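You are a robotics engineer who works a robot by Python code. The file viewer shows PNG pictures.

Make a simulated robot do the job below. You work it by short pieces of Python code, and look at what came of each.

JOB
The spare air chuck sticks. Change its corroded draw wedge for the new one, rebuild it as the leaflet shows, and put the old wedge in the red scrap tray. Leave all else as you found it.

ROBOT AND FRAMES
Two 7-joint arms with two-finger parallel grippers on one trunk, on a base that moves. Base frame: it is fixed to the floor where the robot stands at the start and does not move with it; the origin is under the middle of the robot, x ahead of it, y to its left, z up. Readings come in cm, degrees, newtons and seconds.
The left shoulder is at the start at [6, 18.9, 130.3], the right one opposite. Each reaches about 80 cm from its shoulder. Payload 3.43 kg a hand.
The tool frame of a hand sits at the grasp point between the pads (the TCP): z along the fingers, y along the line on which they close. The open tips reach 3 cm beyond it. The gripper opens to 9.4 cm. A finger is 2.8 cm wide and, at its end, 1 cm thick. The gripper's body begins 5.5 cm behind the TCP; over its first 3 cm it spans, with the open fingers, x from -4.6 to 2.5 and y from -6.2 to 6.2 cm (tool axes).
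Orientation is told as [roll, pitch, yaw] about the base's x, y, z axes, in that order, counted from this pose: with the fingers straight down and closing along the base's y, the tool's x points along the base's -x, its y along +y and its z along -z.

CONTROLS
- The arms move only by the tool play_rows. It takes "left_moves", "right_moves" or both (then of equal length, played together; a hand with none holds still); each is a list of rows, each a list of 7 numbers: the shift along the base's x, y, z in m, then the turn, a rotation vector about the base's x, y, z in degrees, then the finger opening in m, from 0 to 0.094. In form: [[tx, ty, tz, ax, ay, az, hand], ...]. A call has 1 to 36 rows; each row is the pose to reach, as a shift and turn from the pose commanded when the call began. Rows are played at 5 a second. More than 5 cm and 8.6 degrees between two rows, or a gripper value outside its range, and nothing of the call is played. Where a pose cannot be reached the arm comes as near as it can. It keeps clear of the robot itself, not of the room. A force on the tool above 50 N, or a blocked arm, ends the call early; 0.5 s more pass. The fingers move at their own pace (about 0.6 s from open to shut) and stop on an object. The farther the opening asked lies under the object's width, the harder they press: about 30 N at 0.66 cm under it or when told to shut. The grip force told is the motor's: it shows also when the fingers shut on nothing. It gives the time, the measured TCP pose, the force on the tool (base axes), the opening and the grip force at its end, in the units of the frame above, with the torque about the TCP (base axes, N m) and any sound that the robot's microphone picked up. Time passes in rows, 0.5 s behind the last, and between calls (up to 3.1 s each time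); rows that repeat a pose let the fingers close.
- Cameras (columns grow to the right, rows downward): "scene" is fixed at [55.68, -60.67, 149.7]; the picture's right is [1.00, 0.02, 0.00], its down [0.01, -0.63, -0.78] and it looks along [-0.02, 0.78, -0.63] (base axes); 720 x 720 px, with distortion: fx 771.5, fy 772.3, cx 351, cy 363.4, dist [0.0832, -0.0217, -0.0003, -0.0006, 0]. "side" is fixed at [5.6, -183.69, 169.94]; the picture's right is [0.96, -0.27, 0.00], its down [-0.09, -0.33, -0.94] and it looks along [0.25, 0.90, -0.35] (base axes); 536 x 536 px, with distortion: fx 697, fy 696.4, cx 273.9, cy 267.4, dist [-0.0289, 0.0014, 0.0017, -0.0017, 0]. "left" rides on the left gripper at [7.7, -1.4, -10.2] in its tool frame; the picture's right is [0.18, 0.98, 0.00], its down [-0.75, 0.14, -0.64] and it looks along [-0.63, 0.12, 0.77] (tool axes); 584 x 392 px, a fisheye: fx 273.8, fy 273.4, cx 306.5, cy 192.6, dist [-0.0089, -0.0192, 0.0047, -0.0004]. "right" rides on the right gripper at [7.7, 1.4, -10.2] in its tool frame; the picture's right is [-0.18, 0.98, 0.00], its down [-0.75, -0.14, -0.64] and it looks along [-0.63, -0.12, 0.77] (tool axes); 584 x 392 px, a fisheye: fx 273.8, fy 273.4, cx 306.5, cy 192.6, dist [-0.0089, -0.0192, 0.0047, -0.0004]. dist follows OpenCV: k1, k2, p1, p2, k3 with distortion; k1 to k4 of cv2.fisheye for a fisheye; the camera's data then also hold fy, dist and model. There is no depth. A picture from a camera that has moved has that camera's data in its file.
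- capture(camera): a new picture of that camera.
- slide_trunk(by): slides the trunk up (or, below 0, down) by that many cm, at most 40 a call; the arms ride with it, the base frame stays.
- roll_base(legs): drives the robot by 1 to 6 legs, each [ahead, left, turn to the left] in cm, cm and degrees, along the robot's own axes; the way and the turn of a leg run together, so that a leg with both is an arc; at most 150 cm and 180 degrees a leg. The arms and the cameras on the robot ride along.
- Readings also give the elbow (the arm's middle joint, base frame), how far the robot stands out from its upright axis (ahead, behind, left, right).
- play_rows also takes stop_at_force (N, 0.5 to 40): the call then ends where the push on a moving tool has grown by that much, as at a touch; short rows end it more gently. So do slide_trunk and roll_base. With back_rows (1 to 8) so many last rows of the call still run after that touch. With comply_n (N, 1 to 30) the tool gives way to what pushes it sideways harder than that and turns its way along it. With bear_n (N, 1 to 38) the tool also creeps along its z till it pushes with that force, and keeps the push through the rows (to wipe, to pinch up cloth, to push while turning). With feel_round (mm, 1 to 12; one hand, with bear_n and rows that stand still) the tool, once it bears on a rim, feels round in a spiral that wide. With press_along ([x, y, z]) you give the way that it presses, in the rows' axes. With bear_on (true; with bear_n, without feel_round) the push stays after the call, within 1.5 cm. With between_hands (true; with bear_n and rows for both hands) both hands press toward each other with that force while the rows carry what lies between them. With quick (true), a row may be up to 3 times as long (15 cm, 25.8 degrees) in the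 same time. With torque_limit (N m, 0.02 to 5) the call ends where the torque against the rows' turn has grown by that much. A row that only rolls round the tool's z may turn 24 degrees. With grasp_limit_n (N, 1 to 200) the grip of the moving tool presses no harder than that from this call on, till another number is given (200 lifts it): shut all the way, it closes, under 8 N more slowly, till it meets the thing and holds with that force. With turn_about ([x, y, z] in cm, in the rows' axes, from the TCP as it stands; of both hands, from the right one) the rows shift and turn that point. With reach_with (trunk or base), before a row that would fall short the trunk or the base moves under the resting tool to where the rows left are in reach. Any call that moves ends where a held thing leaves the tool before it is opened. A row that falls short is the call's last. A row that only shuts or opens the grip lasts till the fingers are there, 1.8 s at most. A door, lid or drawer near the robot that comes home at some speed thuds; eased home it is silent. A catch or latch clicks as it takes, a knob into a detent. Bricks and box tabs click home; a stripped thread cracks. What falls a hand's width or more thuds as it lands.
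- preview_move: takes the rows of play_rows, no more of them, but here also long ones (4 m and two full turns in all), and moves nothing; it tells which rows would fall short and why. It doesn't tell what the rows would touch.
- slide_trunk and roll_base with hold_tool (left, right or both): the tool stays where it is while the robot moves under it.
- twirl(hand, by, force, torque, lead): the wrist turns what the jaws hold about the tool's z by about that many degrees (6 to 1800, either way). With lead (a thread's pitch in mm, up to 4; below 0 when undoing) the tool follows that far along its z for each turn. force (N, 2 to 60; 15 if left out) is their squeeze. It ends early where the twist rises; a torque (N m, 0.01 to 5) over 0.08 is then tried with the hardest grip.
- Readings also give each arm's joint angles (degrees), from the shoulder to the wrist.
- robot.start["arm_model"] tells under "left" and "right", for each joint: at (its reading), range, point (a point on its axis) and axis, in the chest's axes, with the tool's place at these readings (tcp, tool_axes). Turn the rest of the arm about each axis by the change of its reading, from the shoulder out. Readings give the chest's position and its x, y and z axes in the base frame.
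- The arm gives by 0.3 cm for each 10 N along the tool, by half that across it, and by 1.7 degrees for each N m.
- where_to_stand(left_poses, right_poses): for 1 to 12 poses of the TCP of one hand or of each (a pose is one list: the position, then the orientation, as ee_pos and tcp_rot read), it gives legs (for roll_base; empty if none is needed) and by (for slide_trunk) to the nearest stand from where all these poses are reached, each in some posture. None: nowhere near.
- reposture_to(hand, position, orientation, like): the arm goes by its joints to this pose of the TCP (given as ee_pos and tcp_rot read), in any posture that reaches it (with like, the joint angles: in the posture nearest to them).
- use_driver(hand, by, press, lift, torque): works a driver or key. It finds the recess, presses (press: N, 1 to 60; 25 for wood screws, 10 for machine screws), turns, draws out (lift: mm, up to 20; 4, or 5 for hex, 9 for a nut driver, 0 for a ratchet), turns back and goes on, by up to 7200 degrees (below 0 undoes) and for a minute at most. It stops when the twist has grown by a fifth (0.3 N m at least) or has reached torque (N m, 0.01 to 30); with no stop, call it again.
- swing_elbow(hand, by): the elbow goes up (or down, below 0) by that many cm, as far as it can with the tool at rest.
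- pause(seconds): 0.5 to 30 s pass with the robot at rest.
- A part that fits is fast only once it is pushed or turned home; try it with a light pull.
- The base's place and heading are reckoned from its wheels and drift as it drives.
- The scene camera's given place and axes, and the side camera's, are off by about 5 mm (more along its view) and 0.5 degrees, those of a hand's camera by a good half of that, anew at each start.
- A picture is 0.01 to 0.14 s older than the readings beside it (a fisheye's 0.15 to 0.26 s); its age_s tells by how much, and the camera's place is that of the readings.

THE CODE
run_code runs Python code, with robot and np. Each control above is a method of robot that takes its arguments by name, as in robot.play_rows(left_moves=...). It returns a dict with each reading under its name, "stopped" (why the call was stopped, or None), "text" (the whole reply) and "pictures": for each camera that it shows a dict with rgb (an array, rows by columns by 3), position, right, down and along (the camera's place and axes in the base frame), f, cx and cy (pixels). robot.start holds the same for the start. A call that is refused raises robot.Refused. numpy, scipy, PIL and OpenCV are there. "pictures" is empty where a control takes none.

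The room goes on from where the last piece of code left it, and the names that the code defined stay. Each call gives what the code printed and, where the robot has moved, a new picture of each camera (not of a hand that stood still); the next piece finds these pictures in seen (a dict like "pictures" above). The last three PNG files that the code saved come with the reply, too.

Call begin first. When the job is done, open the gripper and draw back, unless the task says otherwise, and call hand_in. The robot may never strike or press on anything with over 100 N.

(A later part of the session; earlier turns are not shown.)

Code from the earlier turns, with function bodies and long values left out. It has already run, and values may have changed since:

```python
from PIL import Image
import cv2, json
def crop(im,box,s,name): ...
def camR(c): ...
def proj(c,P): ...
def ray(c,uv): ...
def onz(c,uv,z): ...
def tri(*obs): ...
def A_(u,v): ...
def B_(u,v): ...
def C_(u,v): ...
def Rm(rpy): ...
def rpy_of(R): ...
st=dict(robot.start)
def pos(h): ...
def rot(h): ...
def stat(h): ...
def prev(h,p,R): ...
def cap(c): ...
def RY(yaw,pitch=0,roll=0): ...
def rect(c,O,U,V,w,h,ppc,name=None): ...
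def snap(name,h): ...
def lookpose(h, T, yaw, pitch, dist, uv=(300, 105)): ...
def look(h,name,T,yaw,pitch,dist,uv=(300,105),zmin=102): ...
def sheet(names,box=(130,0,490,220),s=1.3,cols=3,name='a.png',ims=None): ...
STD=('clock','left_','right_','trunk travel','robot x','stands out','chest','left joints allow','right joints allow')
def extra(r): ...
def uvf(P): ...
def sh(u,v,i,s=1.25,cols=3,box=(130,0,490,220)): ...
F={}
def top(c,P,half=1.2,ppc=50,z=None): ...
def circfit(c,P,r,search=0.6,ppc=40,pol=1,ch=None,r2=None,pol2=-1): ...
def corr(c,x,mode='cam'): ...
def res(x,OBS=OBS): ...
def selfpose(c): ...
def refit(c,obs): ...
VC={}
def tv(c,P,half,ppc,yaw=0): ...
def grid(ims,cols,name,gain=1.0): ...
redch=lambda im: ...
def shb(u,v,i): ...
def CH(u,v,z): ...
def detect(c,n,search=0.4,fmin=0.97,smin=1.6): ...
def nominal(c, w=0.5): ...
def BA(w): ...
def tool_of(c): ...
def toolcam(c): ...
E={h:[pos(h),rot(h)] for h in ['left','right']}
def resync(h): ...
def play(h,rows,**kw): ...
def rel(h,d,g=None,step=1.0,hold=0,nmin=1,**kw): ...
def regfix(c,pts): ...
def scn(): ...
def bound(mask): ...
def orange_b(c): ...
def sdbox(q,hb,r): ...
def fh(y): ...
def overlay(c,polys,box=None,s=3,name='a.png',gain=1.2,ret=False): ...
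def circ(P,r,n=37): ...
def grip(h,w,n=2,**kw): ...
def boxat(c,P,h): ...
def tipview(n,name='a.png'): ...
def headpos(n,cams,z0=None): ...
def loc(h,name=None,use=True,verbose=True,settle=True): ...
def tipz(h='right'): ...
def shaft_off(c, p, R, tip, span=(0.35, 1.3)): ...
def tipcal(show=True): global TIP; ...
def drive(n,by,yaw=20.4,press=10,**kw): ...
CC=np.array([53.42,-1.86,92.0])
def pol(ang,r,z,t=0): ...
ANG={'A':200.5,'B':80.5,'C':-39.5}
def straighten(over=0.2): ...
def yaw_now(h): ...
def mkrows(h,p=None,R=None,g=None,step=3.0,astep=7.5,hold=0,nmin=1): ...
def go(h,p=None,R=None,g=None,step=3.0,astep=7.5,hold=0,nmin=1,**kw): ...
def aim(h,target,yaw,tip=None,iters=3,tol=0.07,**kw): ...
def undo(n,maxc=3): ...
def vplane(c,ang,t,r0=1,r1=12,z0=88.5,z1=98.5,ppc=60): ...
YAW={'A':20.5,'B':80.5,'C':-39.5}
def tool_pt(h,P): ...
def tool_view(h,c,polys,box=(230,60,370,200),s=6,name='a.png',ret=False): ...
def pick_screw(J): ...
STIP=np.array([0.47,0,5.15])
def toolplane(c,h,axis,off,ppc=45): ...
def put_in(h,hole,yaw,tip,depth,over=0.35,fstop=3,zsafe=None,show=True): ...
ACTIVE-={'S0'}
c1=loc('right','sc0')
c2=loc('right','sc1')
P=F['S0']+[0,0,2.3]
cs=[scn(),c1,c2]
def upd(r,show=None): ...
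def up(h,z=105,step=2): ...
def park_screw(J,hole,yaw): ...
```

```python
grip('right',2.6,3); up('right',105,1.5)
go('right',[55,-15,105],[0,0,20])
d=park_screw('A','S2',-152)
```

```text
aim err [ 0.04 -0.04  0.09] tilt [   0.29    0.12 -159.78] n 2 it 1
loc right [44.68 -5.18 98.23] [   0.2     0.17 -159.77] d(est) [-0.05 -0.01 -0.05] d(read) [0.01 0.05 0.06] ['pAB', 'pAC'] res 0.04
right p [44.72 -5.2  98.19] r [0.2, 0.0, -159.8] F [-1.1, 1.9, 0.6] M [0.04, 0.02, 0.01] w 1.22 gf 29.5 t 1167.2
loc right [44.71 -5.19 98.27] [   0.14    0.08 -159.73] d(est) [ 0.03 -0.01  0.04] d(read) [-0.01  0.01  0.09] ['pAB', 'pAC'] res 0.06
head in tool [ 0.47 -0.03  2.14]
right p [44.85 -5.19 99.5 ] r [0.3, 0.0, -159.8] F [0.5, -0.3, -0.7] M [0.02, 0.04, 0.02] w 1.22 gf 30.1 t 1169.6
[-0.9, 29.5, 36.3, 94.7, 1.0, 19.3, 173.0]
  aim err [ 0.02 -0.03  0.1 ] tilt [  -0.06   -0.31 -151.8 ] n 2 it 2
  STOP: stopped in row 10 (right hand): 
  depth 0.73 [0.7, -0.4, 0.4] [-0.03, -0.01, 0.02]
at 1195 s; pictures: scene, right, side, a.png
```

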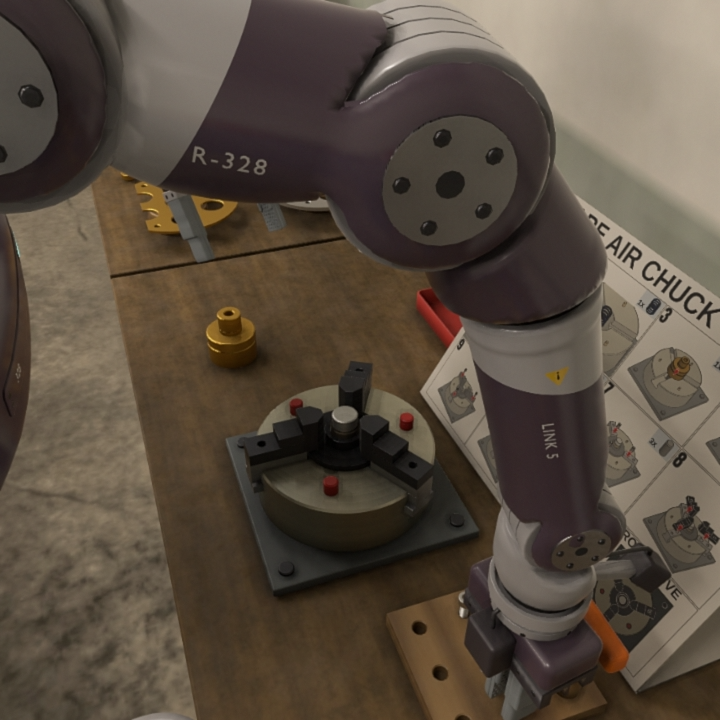

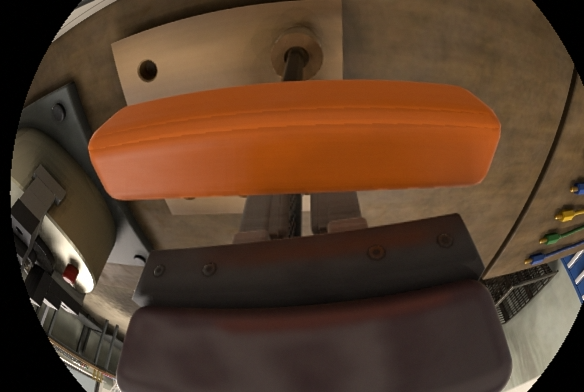

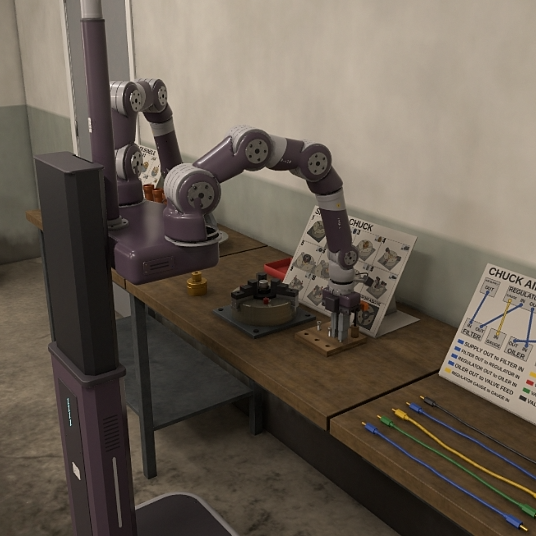

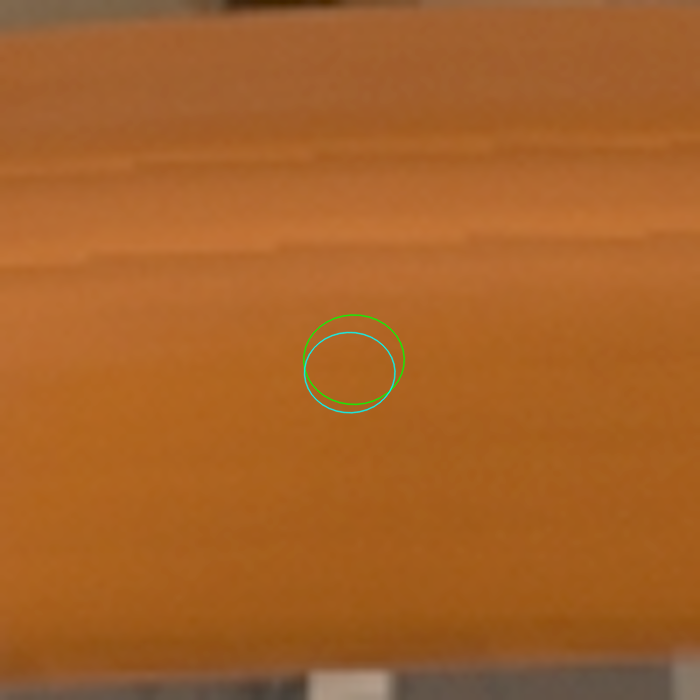

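```python
grip('right',2.6,3); up('right',105,1.5)
go('right',[62,-20,105],[0,0,20.4]); c=loc('right','blk')
JY={'A':20.5,'B':-99.5,'C':140.5}
def jaw_wire(ang=0,dr=0,dz=0):
    prof=[(10.3,93.3),(10.3,94.65),(7.3,94.65),(7.3,95.85),(4.8,95.85),(4.8,97.05),(3.2,97.05)]
    L=[[pol(ang,r+dr,z+dz,t) for r,z in prof] for t in(-1.2,1.2)]
    L+=[[pol(ang,r+dr,z+dz,-1.2),pol(ang,r+dr,z+dz,1.2)] for r,z in prof[:-1]]
    L+=[circ(pol(ang,8.8+dr,94.65+dz),0.45)]
    return [np.array(l) for l in L]
JG={}
def lift_jaw(J,h='right'):
    T=pol(ANG[J],5.9,96.6); yaw=JY[J]
    up(h,105); go(h,[T[0],T[1],105],[0,0,yaw],g=4.2)
    c=aim(h,T+[0,0,2.5],yaw,step=2)
    r=go(h,T,None,step=0.6,stop_at_force=4)
    if r['stopped']: stat(h); return
    c=aim(h,T,yaw,iters=2); grip(h,0,3); stat(h); c=loc(h,'jg'+J)
    JG[J]=(c['p'].copy(),c['Rt'].copy())
    overlay(c,jaw_wire(ANG[J]),(200,20,400,220),5,'a.png',1.7)
    r=rel(h,[0,0,2.0],step=0.2,stop_at_force=12); stat(h)
    if r['stopped']: return
    rel(h,[0,0,3],step=1); c=loc(h,'jl'+J); print(st.get(h+'_mean force'))
    cs=scn(); overlay(cs,[],boxat(cs,T,70),6,'b.png',1.5)
lift_jaw('C')
```

```text
loc right [ 61.85 -20.02 105.01] [-0.17  0.25 20.29] d(est) [-0.15 -0.02  0.01] d(read) [-0.06 -0.03  0.06] ['K', 'L0', 'L1', 'L2', 'knob', 'pAB', 'pAC', 'pBC'] res 0.16
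  aim err [ 0.1  -0.02 -0.1 ] tilt [  0.26  -0.18 140.37] n 2 it 2
  aim err [0. 0. 0.] tilt [  0.    0.  140.5] n 1 it 0
right p [57.94 -5.66 96.53] r [0.1, 0.2, 140.6] F [0.4, 0.8, 0.1] M [-0.02, 0.0, -0.04] w 3.02 gf 30.0 t 1215.1
loc right [57.87 -5.68 96.48] [  0.07   0.2  140.67] d(est) [-0.1  -0.07 -0.12] d(read) [-0.07 -0.02 -0.05] ['pAC', 'pBC'] res 0.14
right p [57.95 -5.78 98.39] r [0.1, 0.2, 140.6] F [0.3, -0.5, -3.1] M [-0.01, -0.04, 0.0] w 3.02 gf 30.2 t 1218.1
loc right [ 57.96  -5.7  101.5 ] [  0.08   0.29 140.58] d(est) [ 0.08 -0.02  0.02] d(read) [-0.07  0.03 -0.03] ['pAC', 'pBC'] res 0.08
[0.0, -0.25, -3.65]
at 1220 s; pictures: scene, right, side, a.png, b.png
```

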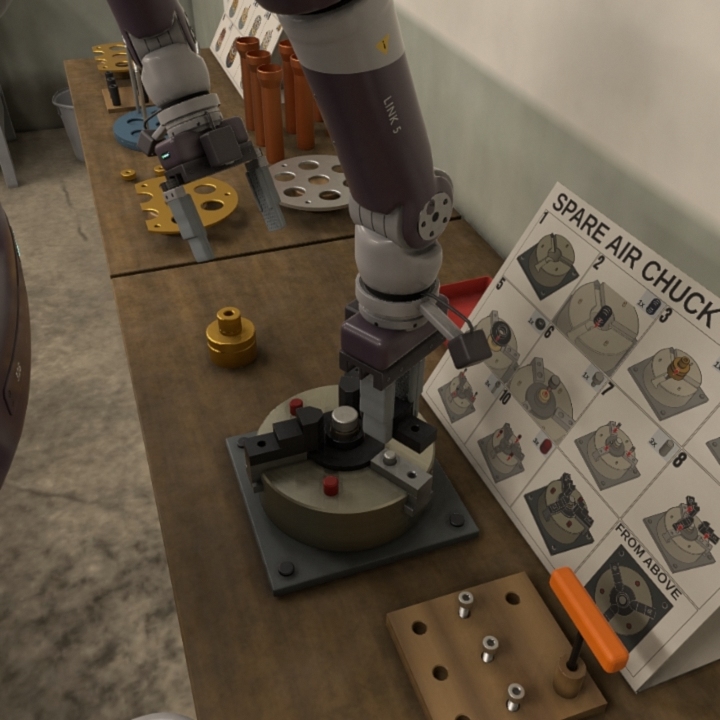

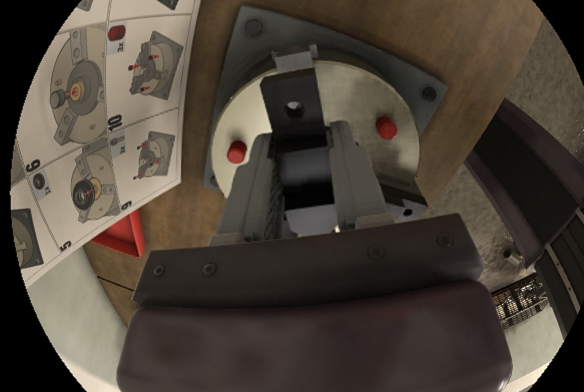

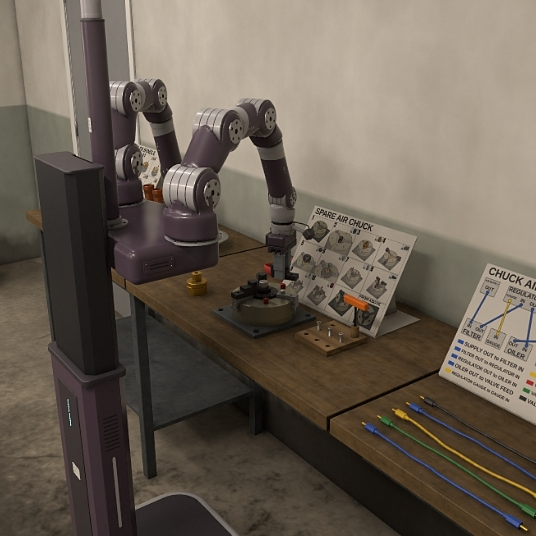

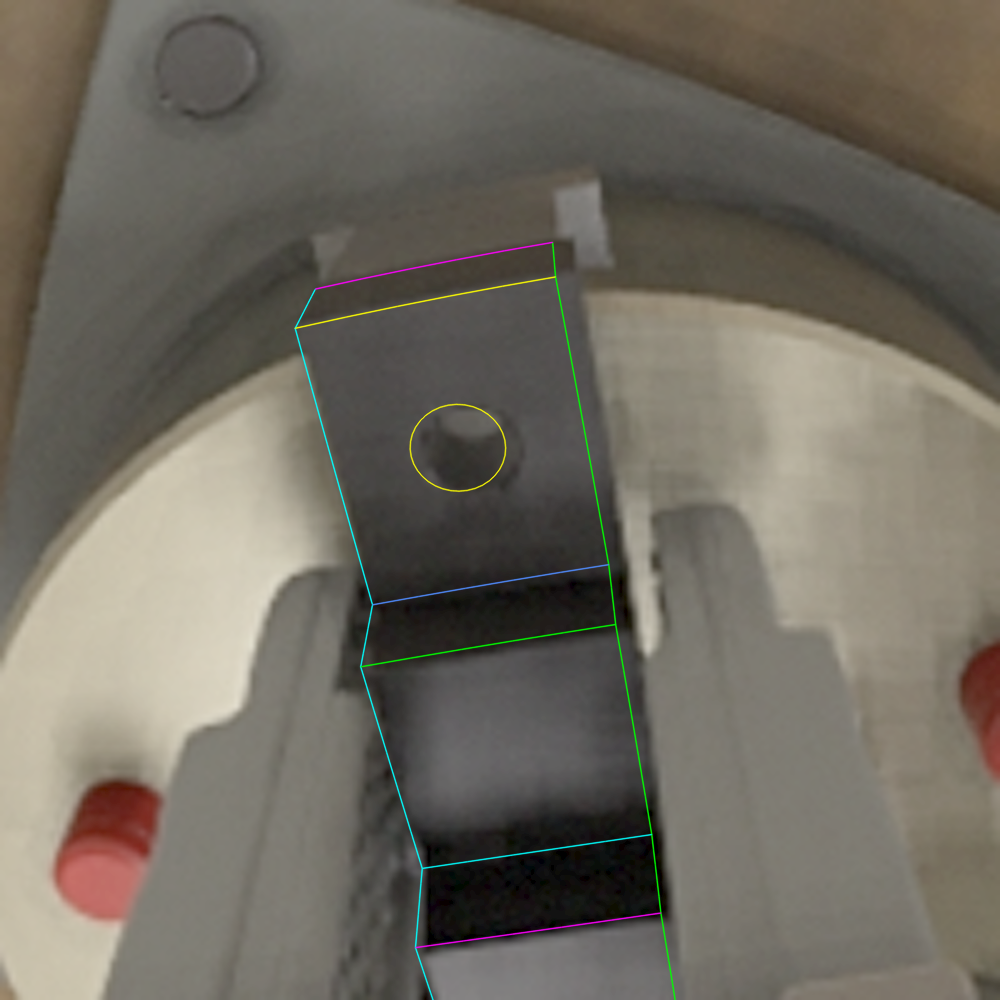

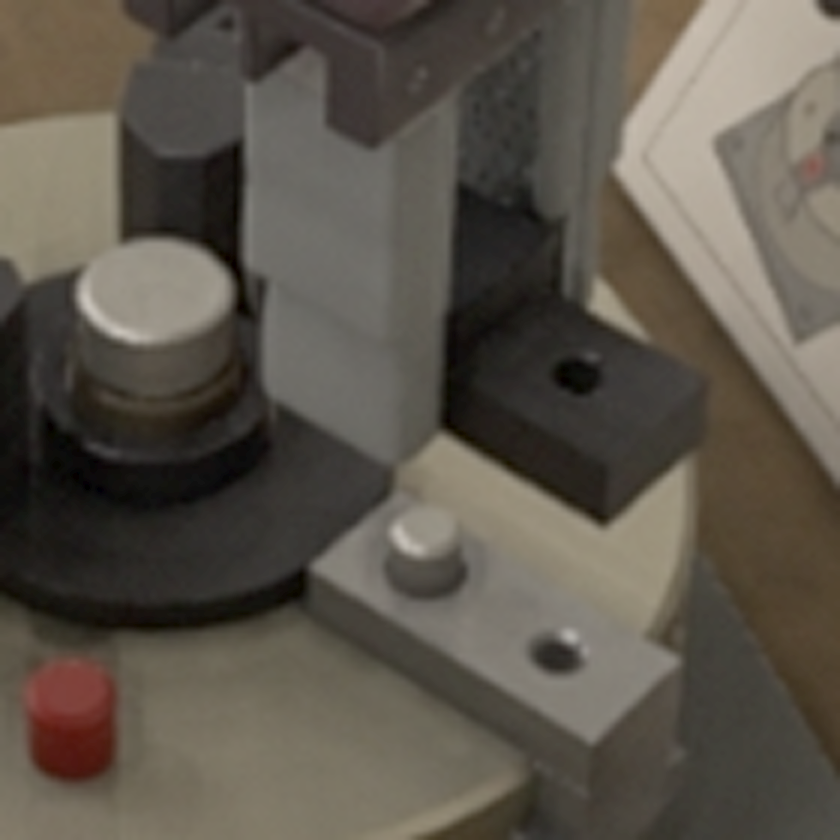

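```python
c=VC['jlC']; ct=toolcam(c)
def tplane(ct,x,ppc=90):
    im=rect(ct,[x,-4,-5],[0,1,0],[0,0,1],8,9,ppc); im=(255*(im/255.)**(1/1.7)).astype(np.uint8)
    for i in range(9):
        cv2.putText(im,str(i-4),(int(i*ppc),12),0,0.4,(0,255,0),1)
        for j in range(10): cv2.circle(im,(int(i*ppc),int(j*ppc)),1,(0,255,0),-1)
    for j in range(10): cv2.putText(im,str(j-5),(2,int(j*ppc)+4),0,0.4,(0,255,0),1)
    return im
grip('left',0,4); stat('left'); cl=loc('left',verbose=False)
grid([tplane(ct,1.4),tplane(toolcam(cl),1.4)],2,'a.png')
go('left',[42,14,108],[0,25,90],g=2.0); cl=loc('left',verbose=False); stat('left'); print(st['left_joint angles'])
cs=scn(); Image.fromarray(toolplane(cs,'left','x',1.4,60)[500:,300:1000]).save('b.png')
```

```text
left p [ 39.89  19.85 106.2 ] r [0.0, -30.0, -45.1] F [-0.3, 0.6, 0.8] M [0.03, -0.01, 0.0] w 0.0 gf 20.3 t 1221.8
left p [ 41.9   14.05 108.18] r [0.2, 24.9, 89.6] F [-0.8, -0.6, 0.0] M [-0.03, 0.01, -0.01] w 2.03 gf 0.0 t 1227.8
[18.3, 51.5, -10.8, 127.0, 35.1, 34.1, 17.2]
at 1228 s; pictures: scene, left, side, a.png, b.png
```

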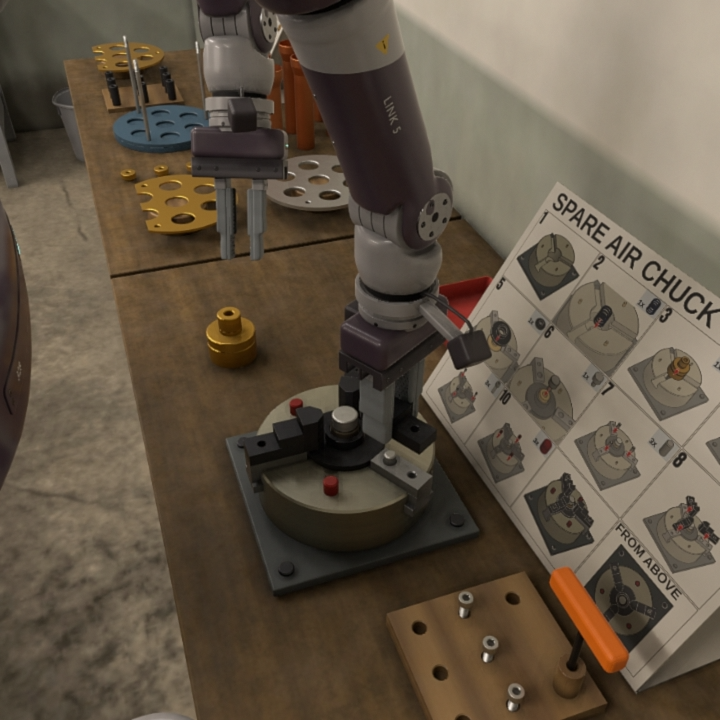

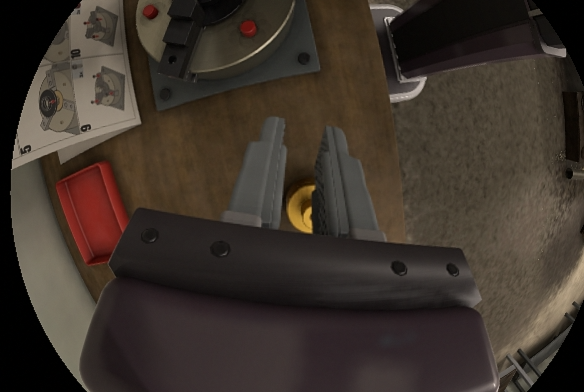

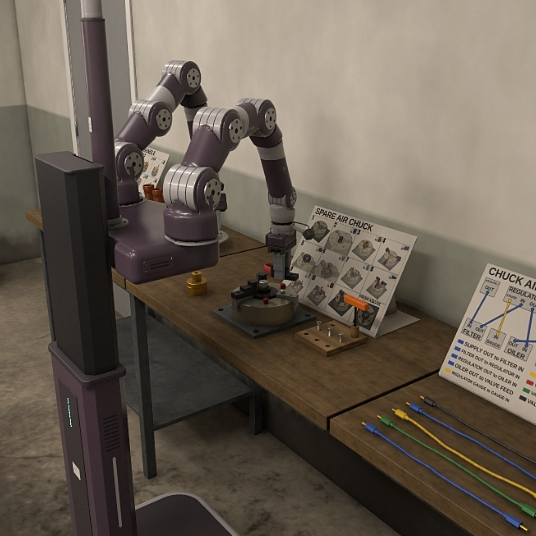

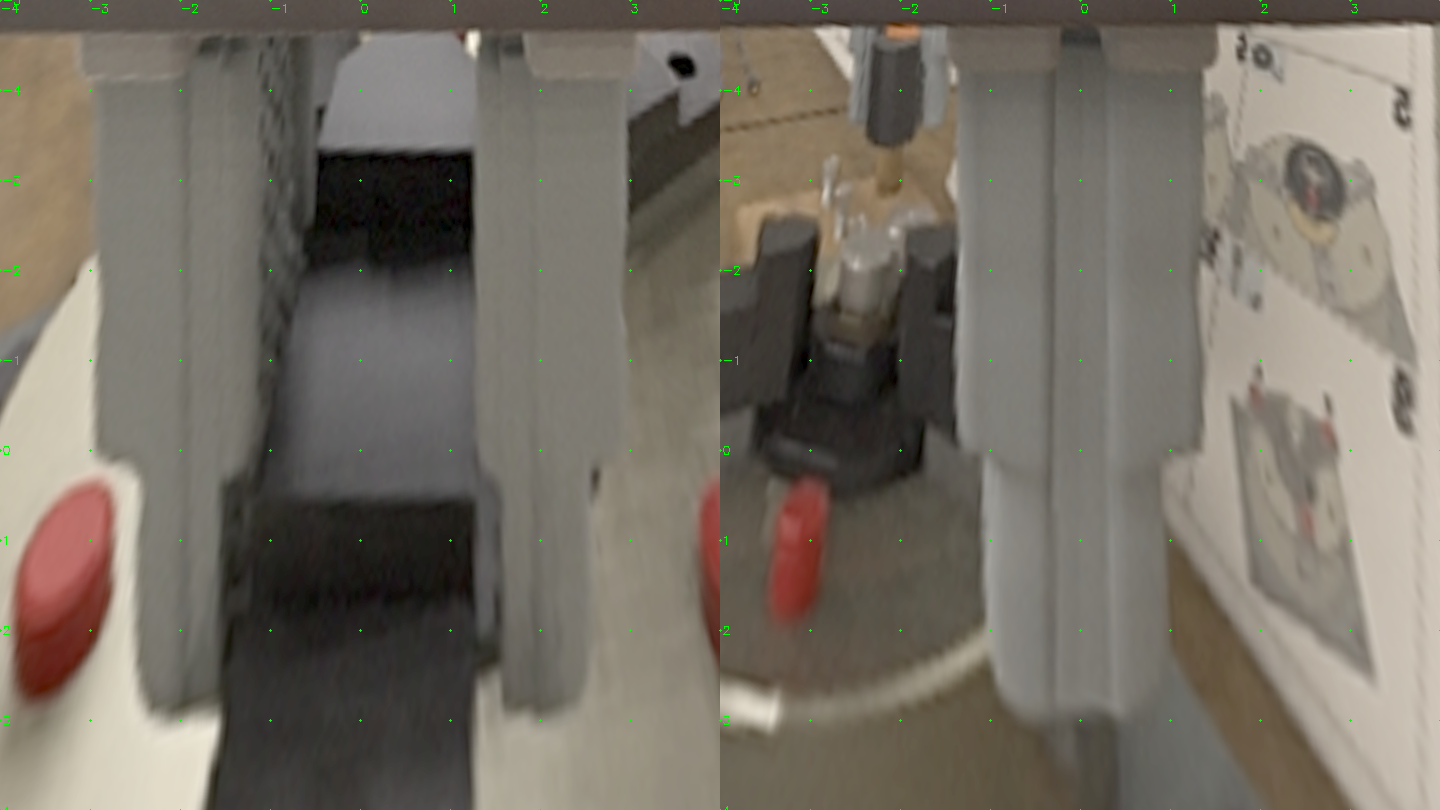

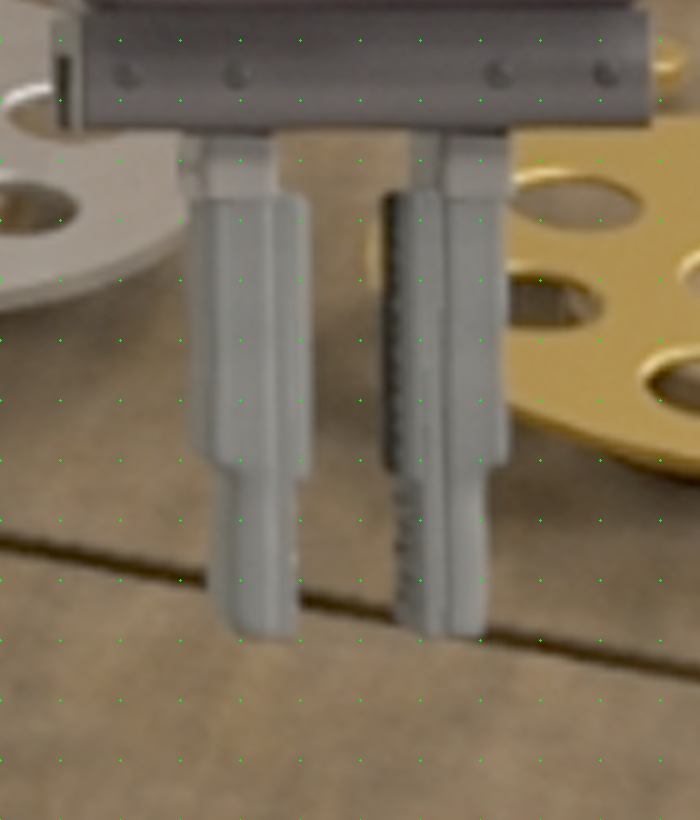

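```python
go('left',[42,17,110],[0,0,21],g=6); print(st['left_joint angles'])
def UV(u,v,z):
    a=np.radians(20.4); return np.array([u*np.cos(a)-v*np.sin(a),u*np.sin(a)+v*np.cos(a),z])
PARK={'C':(51,-70),'B':(51,-64),'A':(51,-58)}
JP={}
def park_jaw(J,zb,h='right'):
    up(h,106); T=UV(*PARK[J],106)
    go(h,UV(50,-40,106),[0,0,20.4],step=2.5,astep=6); go(h,T,[0,0,20.4],step=2.5)
    c=loc(h); print(st[h+'_joint angles'],st[h+'_grip_width'])
    go(h,[T[0],T[1],85+zb+1.2],[0,0,20.4],step=2,stop_at_force=6)
    r=rel(h,[0,0,-2],step=0.15,stop_at_force=5); c=loc(h,'jp'+J); stat(h)
    JP[J]=(c['p'].copy(),c['Rt'].copy()); print('bench z',c['p'][2]-zb)
    if r['stopped']:
        grip(h,4.2,3); loc(h,'jo'+J,verbose=False); up(h,100,1.5); loc(h,'ju'+J,verbose=False)
park_jaw('C',3.18)
```

```text
[10.3, 41.1, -8.2, 134.4, 0.0, 12.9, -10.4]
loc right [ 72.21 -47.72 106.04] [-0.2  -0.01 20.44] d(est) [0.01 0.11 0.04] d(read) [-0.22 -0.03 -0.04] ['K', 'L0', 'L1', 'L2'] res 0.12
[37.5, 42.4, 27.6, 74.8, -0.1, 34.9, -36.8] 3.02
  STOP: stopped in row 11 (right hand): 
loc right [ 72.26 -47.87  88.14] [-0.16 -0.1  20.42] d(est) [-0.02 -0.01  0.04] d(read) [-0.02 -0.    0.04] [] 
right p [ 72.28 -47.87  88.1 ] r [-0.1, -0.1, 20.3] F [0.3, 0.9, -2.6] M [0.04, -0.04, -0.03] w 3.02 gf 30.3 t 1250.4
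bench z 84.96495009224715
at 1255 s; pictures: scene, right, left, side
```

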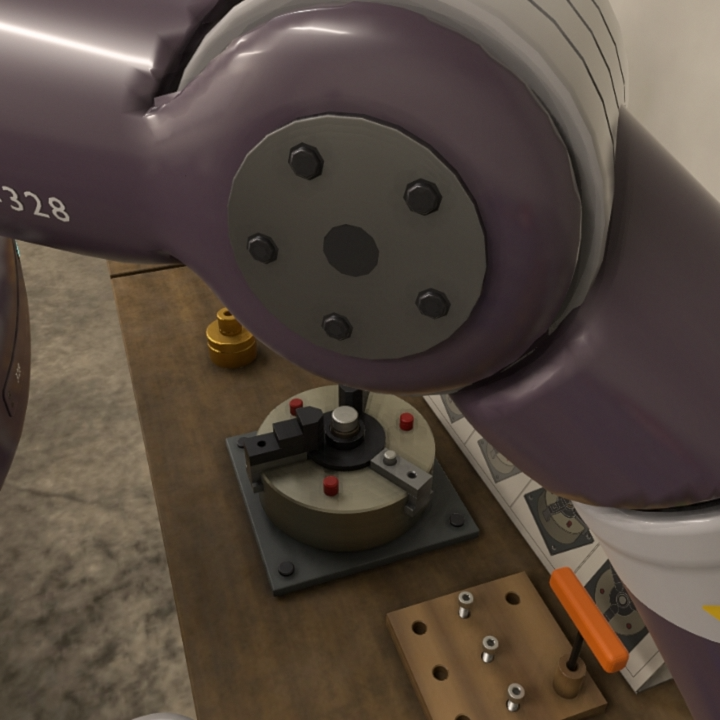

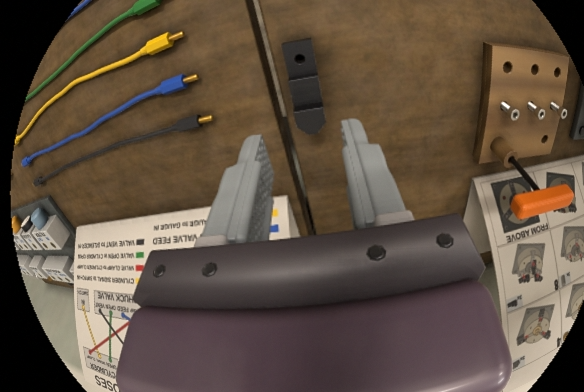

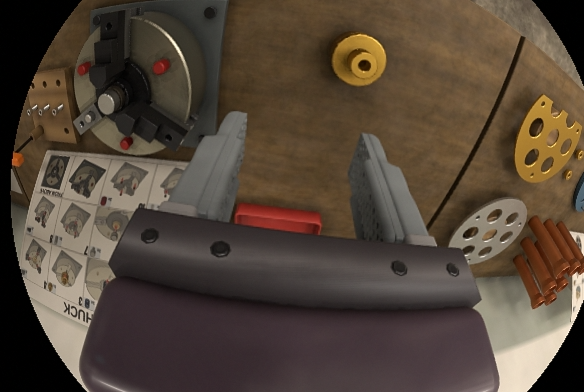

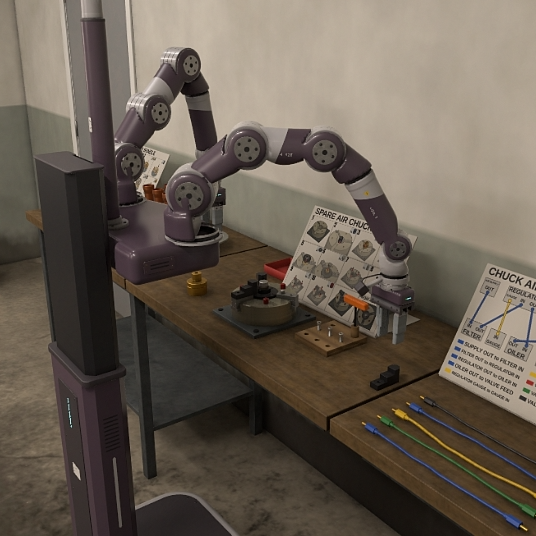

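```python
def lift_jaw(J,h='right'):
    T=pol(ANG[J],5.8,97.6); yaw=JY[J]
    up(h,105); go(h,[T[0],T[1],105],[0,0,yaw],g=4.2)
    c=aim(h,T+[0,0,2.5],yaw,step=2)
    r=go(h,T,None,step=0.6,stop_at_force=4)
    if r['stopped']: stat(h); return False
    c=aim(h,T,yaw,iters=2); grip(h,0,3); stat(h); c=loc(h,'jg'+J)
    JG[J]=(c['p'].copy(),c['Rt'].copy())
    overlay(c,jaw_wire(ANG[J]),(200,20,400,220),4,'a.png',1.7)
    r=rel(h,[0,0,2.0],step=0.2,stop_at_force=12); stat(h)
    if r['stopped']: return False
    rel(h,[0,0,3],step=1); c=loc(h,'jl'+J); print(st.get(h+'_mean force'))
    cs=scn(); overlay(cs,[],boxat(cs,T,70),5,'b.png',1.5); return True
up('right',105); go('right',UV(50,-40,106),[0,0,20.4])
if lift_jaw('B'): park_jaw('B',JG['B'][0][2]-93.3)
up('right',105); go('right',UV(50,-40,106),[0,0,20.4])
if lift_jaw('A'): park_jaw('A',JG['A'][0][2]-93.3)
up('right',106)
```

```text
aim err [-0.05 -0.   -0.12] tilt [ -0.14  -0.13 -99.42] n 3 it 1
  aim err [0. 0. 0.] tilt [  0.    0.  -99.5] n 1 it 0
right p [54.33  3.69 97.69] r [0.2, -0.1, -99.3] F [-0.2, -1.8, 3.5] M [0.01, 0.06, 0.03] w 2.61 gf 30.0 t 1269.2
loc right [54.33  3.73 97.7 ] [  0.19  -0.09 -99.3 ] d(est) [-0.05 -0.13  0.1 ] d(read) [-0.    0.04  0.01] ['pAB', 'pBC'] res 0.05
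right p [54.34  3.92 99.51] r [0.3, -0.1, -99.4] F [0.4, -0.2, -3.5] M [0.0, 0.0, -0.02] w 2.61 gf 30.2 t 1272.1
loc right [ 54.32   3.81 102.54] [  0.29  -0.1  -99.35] d(est) [-0.01  0.08 -0.15] d(read) [-0.03  0.05  0.04] ['K', 'pAB', 'pAC', 'pBC'] res 0.68
[0.1, 0.21, -3.51]
loc right [ 70.09 -42.25 106.03] [ 0.09  0.46 19.95] d(est) [-0.02 -0.04  0.03] d(read) [-0.26 -0.01 -0.04] ['K', 'L0', 'L1', 'L2'] res 0.10
[31.2, 36.6, 31.7, 81.4, -0.2, 30.5, -29.9] 2.61
  STOP: stopped in row 11 (right hand): 
loc right [ 69.98 -42.18  89.22] [ 0.03 -0.14 20.51] d(est) [-0.27 -0.01  0.08] d(read) [-0.26  0.    0.08] ['L2'] res 0.12
right p [ 70.24 -42.18  89.14] r [0.0, -0.2, 20.4] F [0.5, -0.5, -1.6] M [0.03, -0.03, 0.03] w 2.61 gf 29.7 t 1293.0
bench z 84.81749719049131
  aim err [ 0.04  0.07 -0.09] tilt [-0.12 -0.17 20.41] n 5 it 2
  aim err [ 0.06 -0.04  0.  ] tilt [-0.11 -0.16 20.42] n 2 it 0
right p [47.99 -3.86 97.78] r [-0.2, -0.2, 20.8] F [1.0, -0.2, 5.1] M [-0.02, -0.07, 0.01] w 2.6 gf 30.2 t 1310.1
loc right [47.94 -3.88 97.75] [-0.18 -0.2  20.82] d(est) [ 0.01 -0.03  0.15] d(read) [-0.05 -0.02 -0.03] ['L0', 'pAB', 'pAC'] res 0.04
right p [47.88 -3.89 99.72] r [-0.2, 0.1, 20.6] F [0.1, -0.5, -3.6] M [-0.01, 0.0, 0.0] w 2.6 gf 29.9 t 1313.0
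loc right [ 47.91  -3.81 102.66] [-0.21 -0.08 20.75] d(est) [-0.03  0.08 -0.09] d(read) [0.01 0.03 0.11] ['K', 'L0', 'L1', 'L2', 'pAB', 'pAC', 'pBC'] res 0.28
[0.02, -0.09, -3.49]
loc right [ 68.07 -36.72 105.94] [ 0.14  0.12 20.29] d(est) [ 0.05 -0.14 -0.06] d(read) [-0.06  0.11  0.02] ['K', 'L0', 'L1', 'L2'] res 0.08
[23.9, 32.2, 34.8, 87.0, 0.2, 26.0, -23.3] 2.6
  STOP: stopped in row 13 (right hand): 
loc right [ 67.8  -36.53  89.29] [ 0.08 -0.14 20.38] d(est) [-0.35  0.03 -0.03] d(read) [-0.14  0.05  0.03] ['L1', 'L2'] res 0.18
right p [ 67.94 -36.58  89.26] r [0.1, -0.2, 20.3] F [0.2, -0.3, -3.5] M [0.04, 0.04, -0.02] w 2.6 gf 30.2 t 1331.1
bench z 84.83928073713956
at 1337 s; pictures: scene, right, side, a.png, b.png
```

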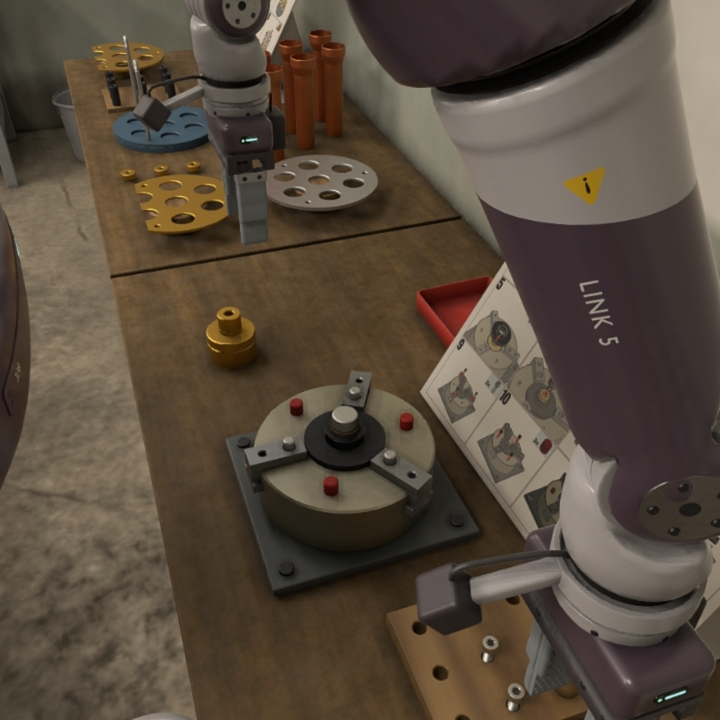

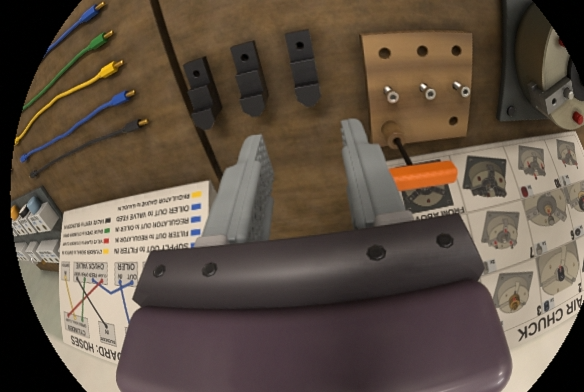

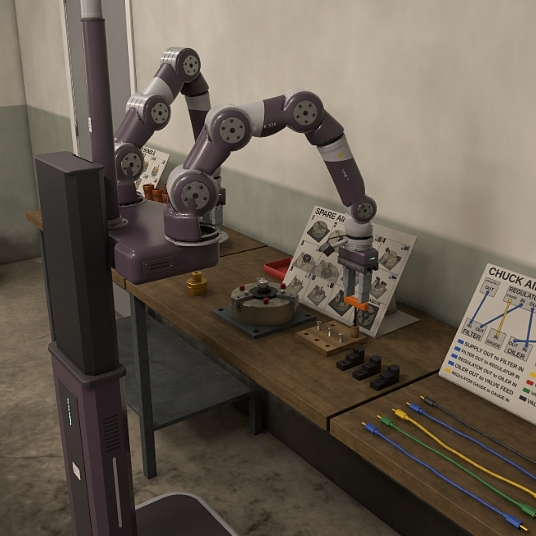

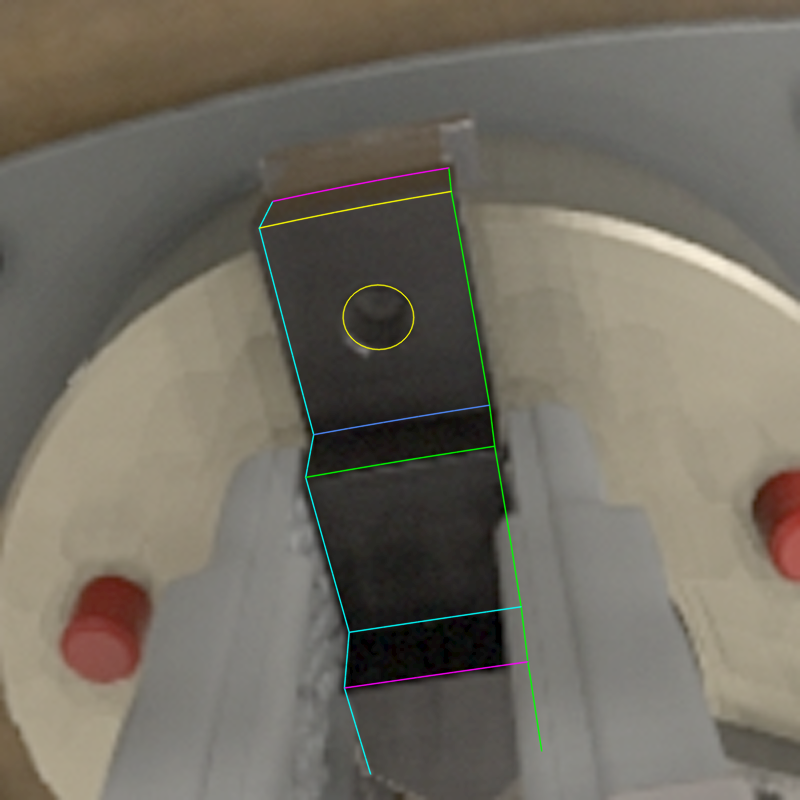

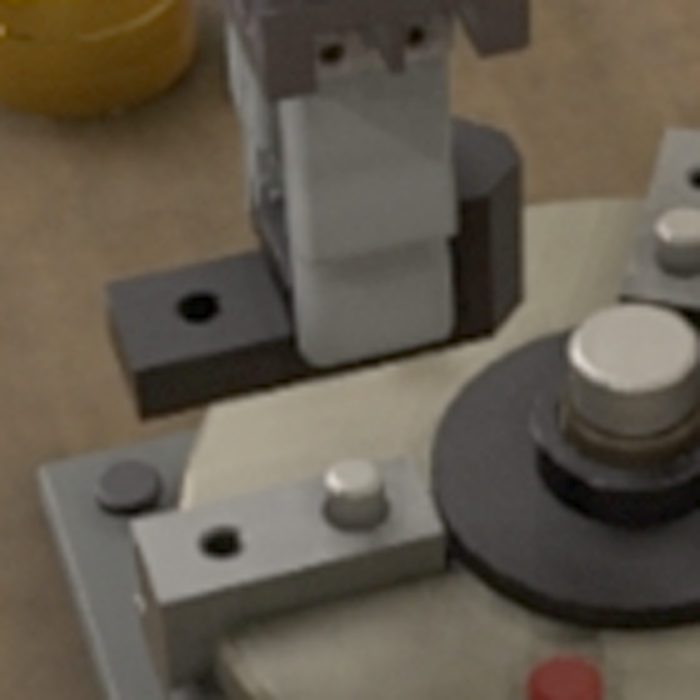

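```python
go('right',UV(50,-35,106),[0,0,20.4])
MV=[]
for i,(yaw,pit,d) in enumerate([(20,10,22),(-40,-20,24),(-95,5,22),(80,-20,24),(140,10,22)]):
    p,R=lookpose('right',[53.42,-1.86,93.5],yaw,pit,d); assert p[2]>100.5,p
    go('right',p,[0,pit,yaw],g=9.4); MV.append(loc('right','m%d'%i))
VC['ms']=scn(); MV.append(VC['ms'])
def multi(P,r,cams,search=0.4,**kw):
    P=np.array(P,float)
    for it in range(2):
        o=[]
        for c in cams:
            uv=proj(c,P)[0]
            if not(8<uv[1]<c['rgb'].shape[0]-8): continue
            Q,s,f=circfit(c,P,r,search=search if it==0 else 0.2,**kw)
            if f>0.88: o.append((c,proj(c,Q)[0]))
        if len(o)<2: return None,len(o)
        P,e=tri(*o)
    return P,e
def topol(P,ang):
    a_=np.radians(ang); d=np.array(P)-CC; return np.array([d[0]*np.cos(a_)+d[1]*np.sin(a_),-d[0]*np.sin(a_)+d[1]*np.cos(a_),P[2]])
for J in 'ABC':
    P,e=multi(pol(ANG[J],8.8,93.3),0.38,MV,pol=-1); print(J,'hole',None if P is None else topol(P,ANG[J]),e)
grid([tv(c,[53.42,-1.86,93.3],11,32,20.5) for c in [MV[0],MV[2],MV[4],MV[1]]],2,'a.png',1.4)
grid([vplane(VC['ms'],0,0,-5,5,90,98,65),vplane(MV[1],50,0,-5,5,90,98,65),vplane(MV[3],170,0,-5,5,90,98,65),vplane(VC['ms'],ANG['A'],0,2,12,90,98,65)],2,'b.png')
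```

```text
loc right [ 54.93  -0.82 103.48] [ 0.11  9.99 20.18] d(est) [ 0.11  0.02 -0.06] d(read) [-0.08  0.05  0.14] ['L0', 'L1', 'L2', 'knob', 'pAB', 'pAC', 'pBC'] res 0.10
loc right [ 50.1    1.79 104.62] [  0.44 -19.36 -39.94] d(est) [0.   0.02 0.08] d(read) [0.05 0.03 0.03] ['knob', 'pAB', 'pAC', 'pBC'] res 0.12
loc right [ 53.66  -2.69 103.65] [ -0.58   4.2  -95.16] d(est) [-0.17 -0.01 -0.  ] d(read) [-0.01  0.06  0.05] ['L0', 'knob', 'pAB', 'pAC', 'pBC'] res 0.12
loc right [ 52.06  -6.67 104.6 ] [  0.16 -19.84  79.93] d(est) [ 0.13 -0.11  0.06] d(read) [-0.14  0.03  0.06] ['K', 'knob', 'pAB', 'pAC', 'pBC'] res 0.06
  > right hand out of reach, approached as far as the arm can: row 6 (row 6: joint 5 at its end (1 is at the shoulder); short by 0.9 cm and 9.0 degrees)
  (resync [-0.16  2.71 -0.26] 31.1 )
loc right [ 51.87  -3.79 103.95] [ -0.15  -4.25 112.26] d(est) [-0.13  0.07  0.14] d(read) [-0.15  0.04  0.13] ['knob', 'pAB', 'pAC', 'pBC'] res 0.05
A hole [ 8.83  0.02 93.24] [0.3, 0.2, 0.4, 0.4]
B hole [ 8.76  0.03 93.22] [0.3, 0.1, 0.1, 0.1]
C hole [ 8.82 -0.03 93.2 ] [0.1, 0.1, 0.1, 0.1]
at 1355 s; pictures: scene, right, side, a.png, b.png
```

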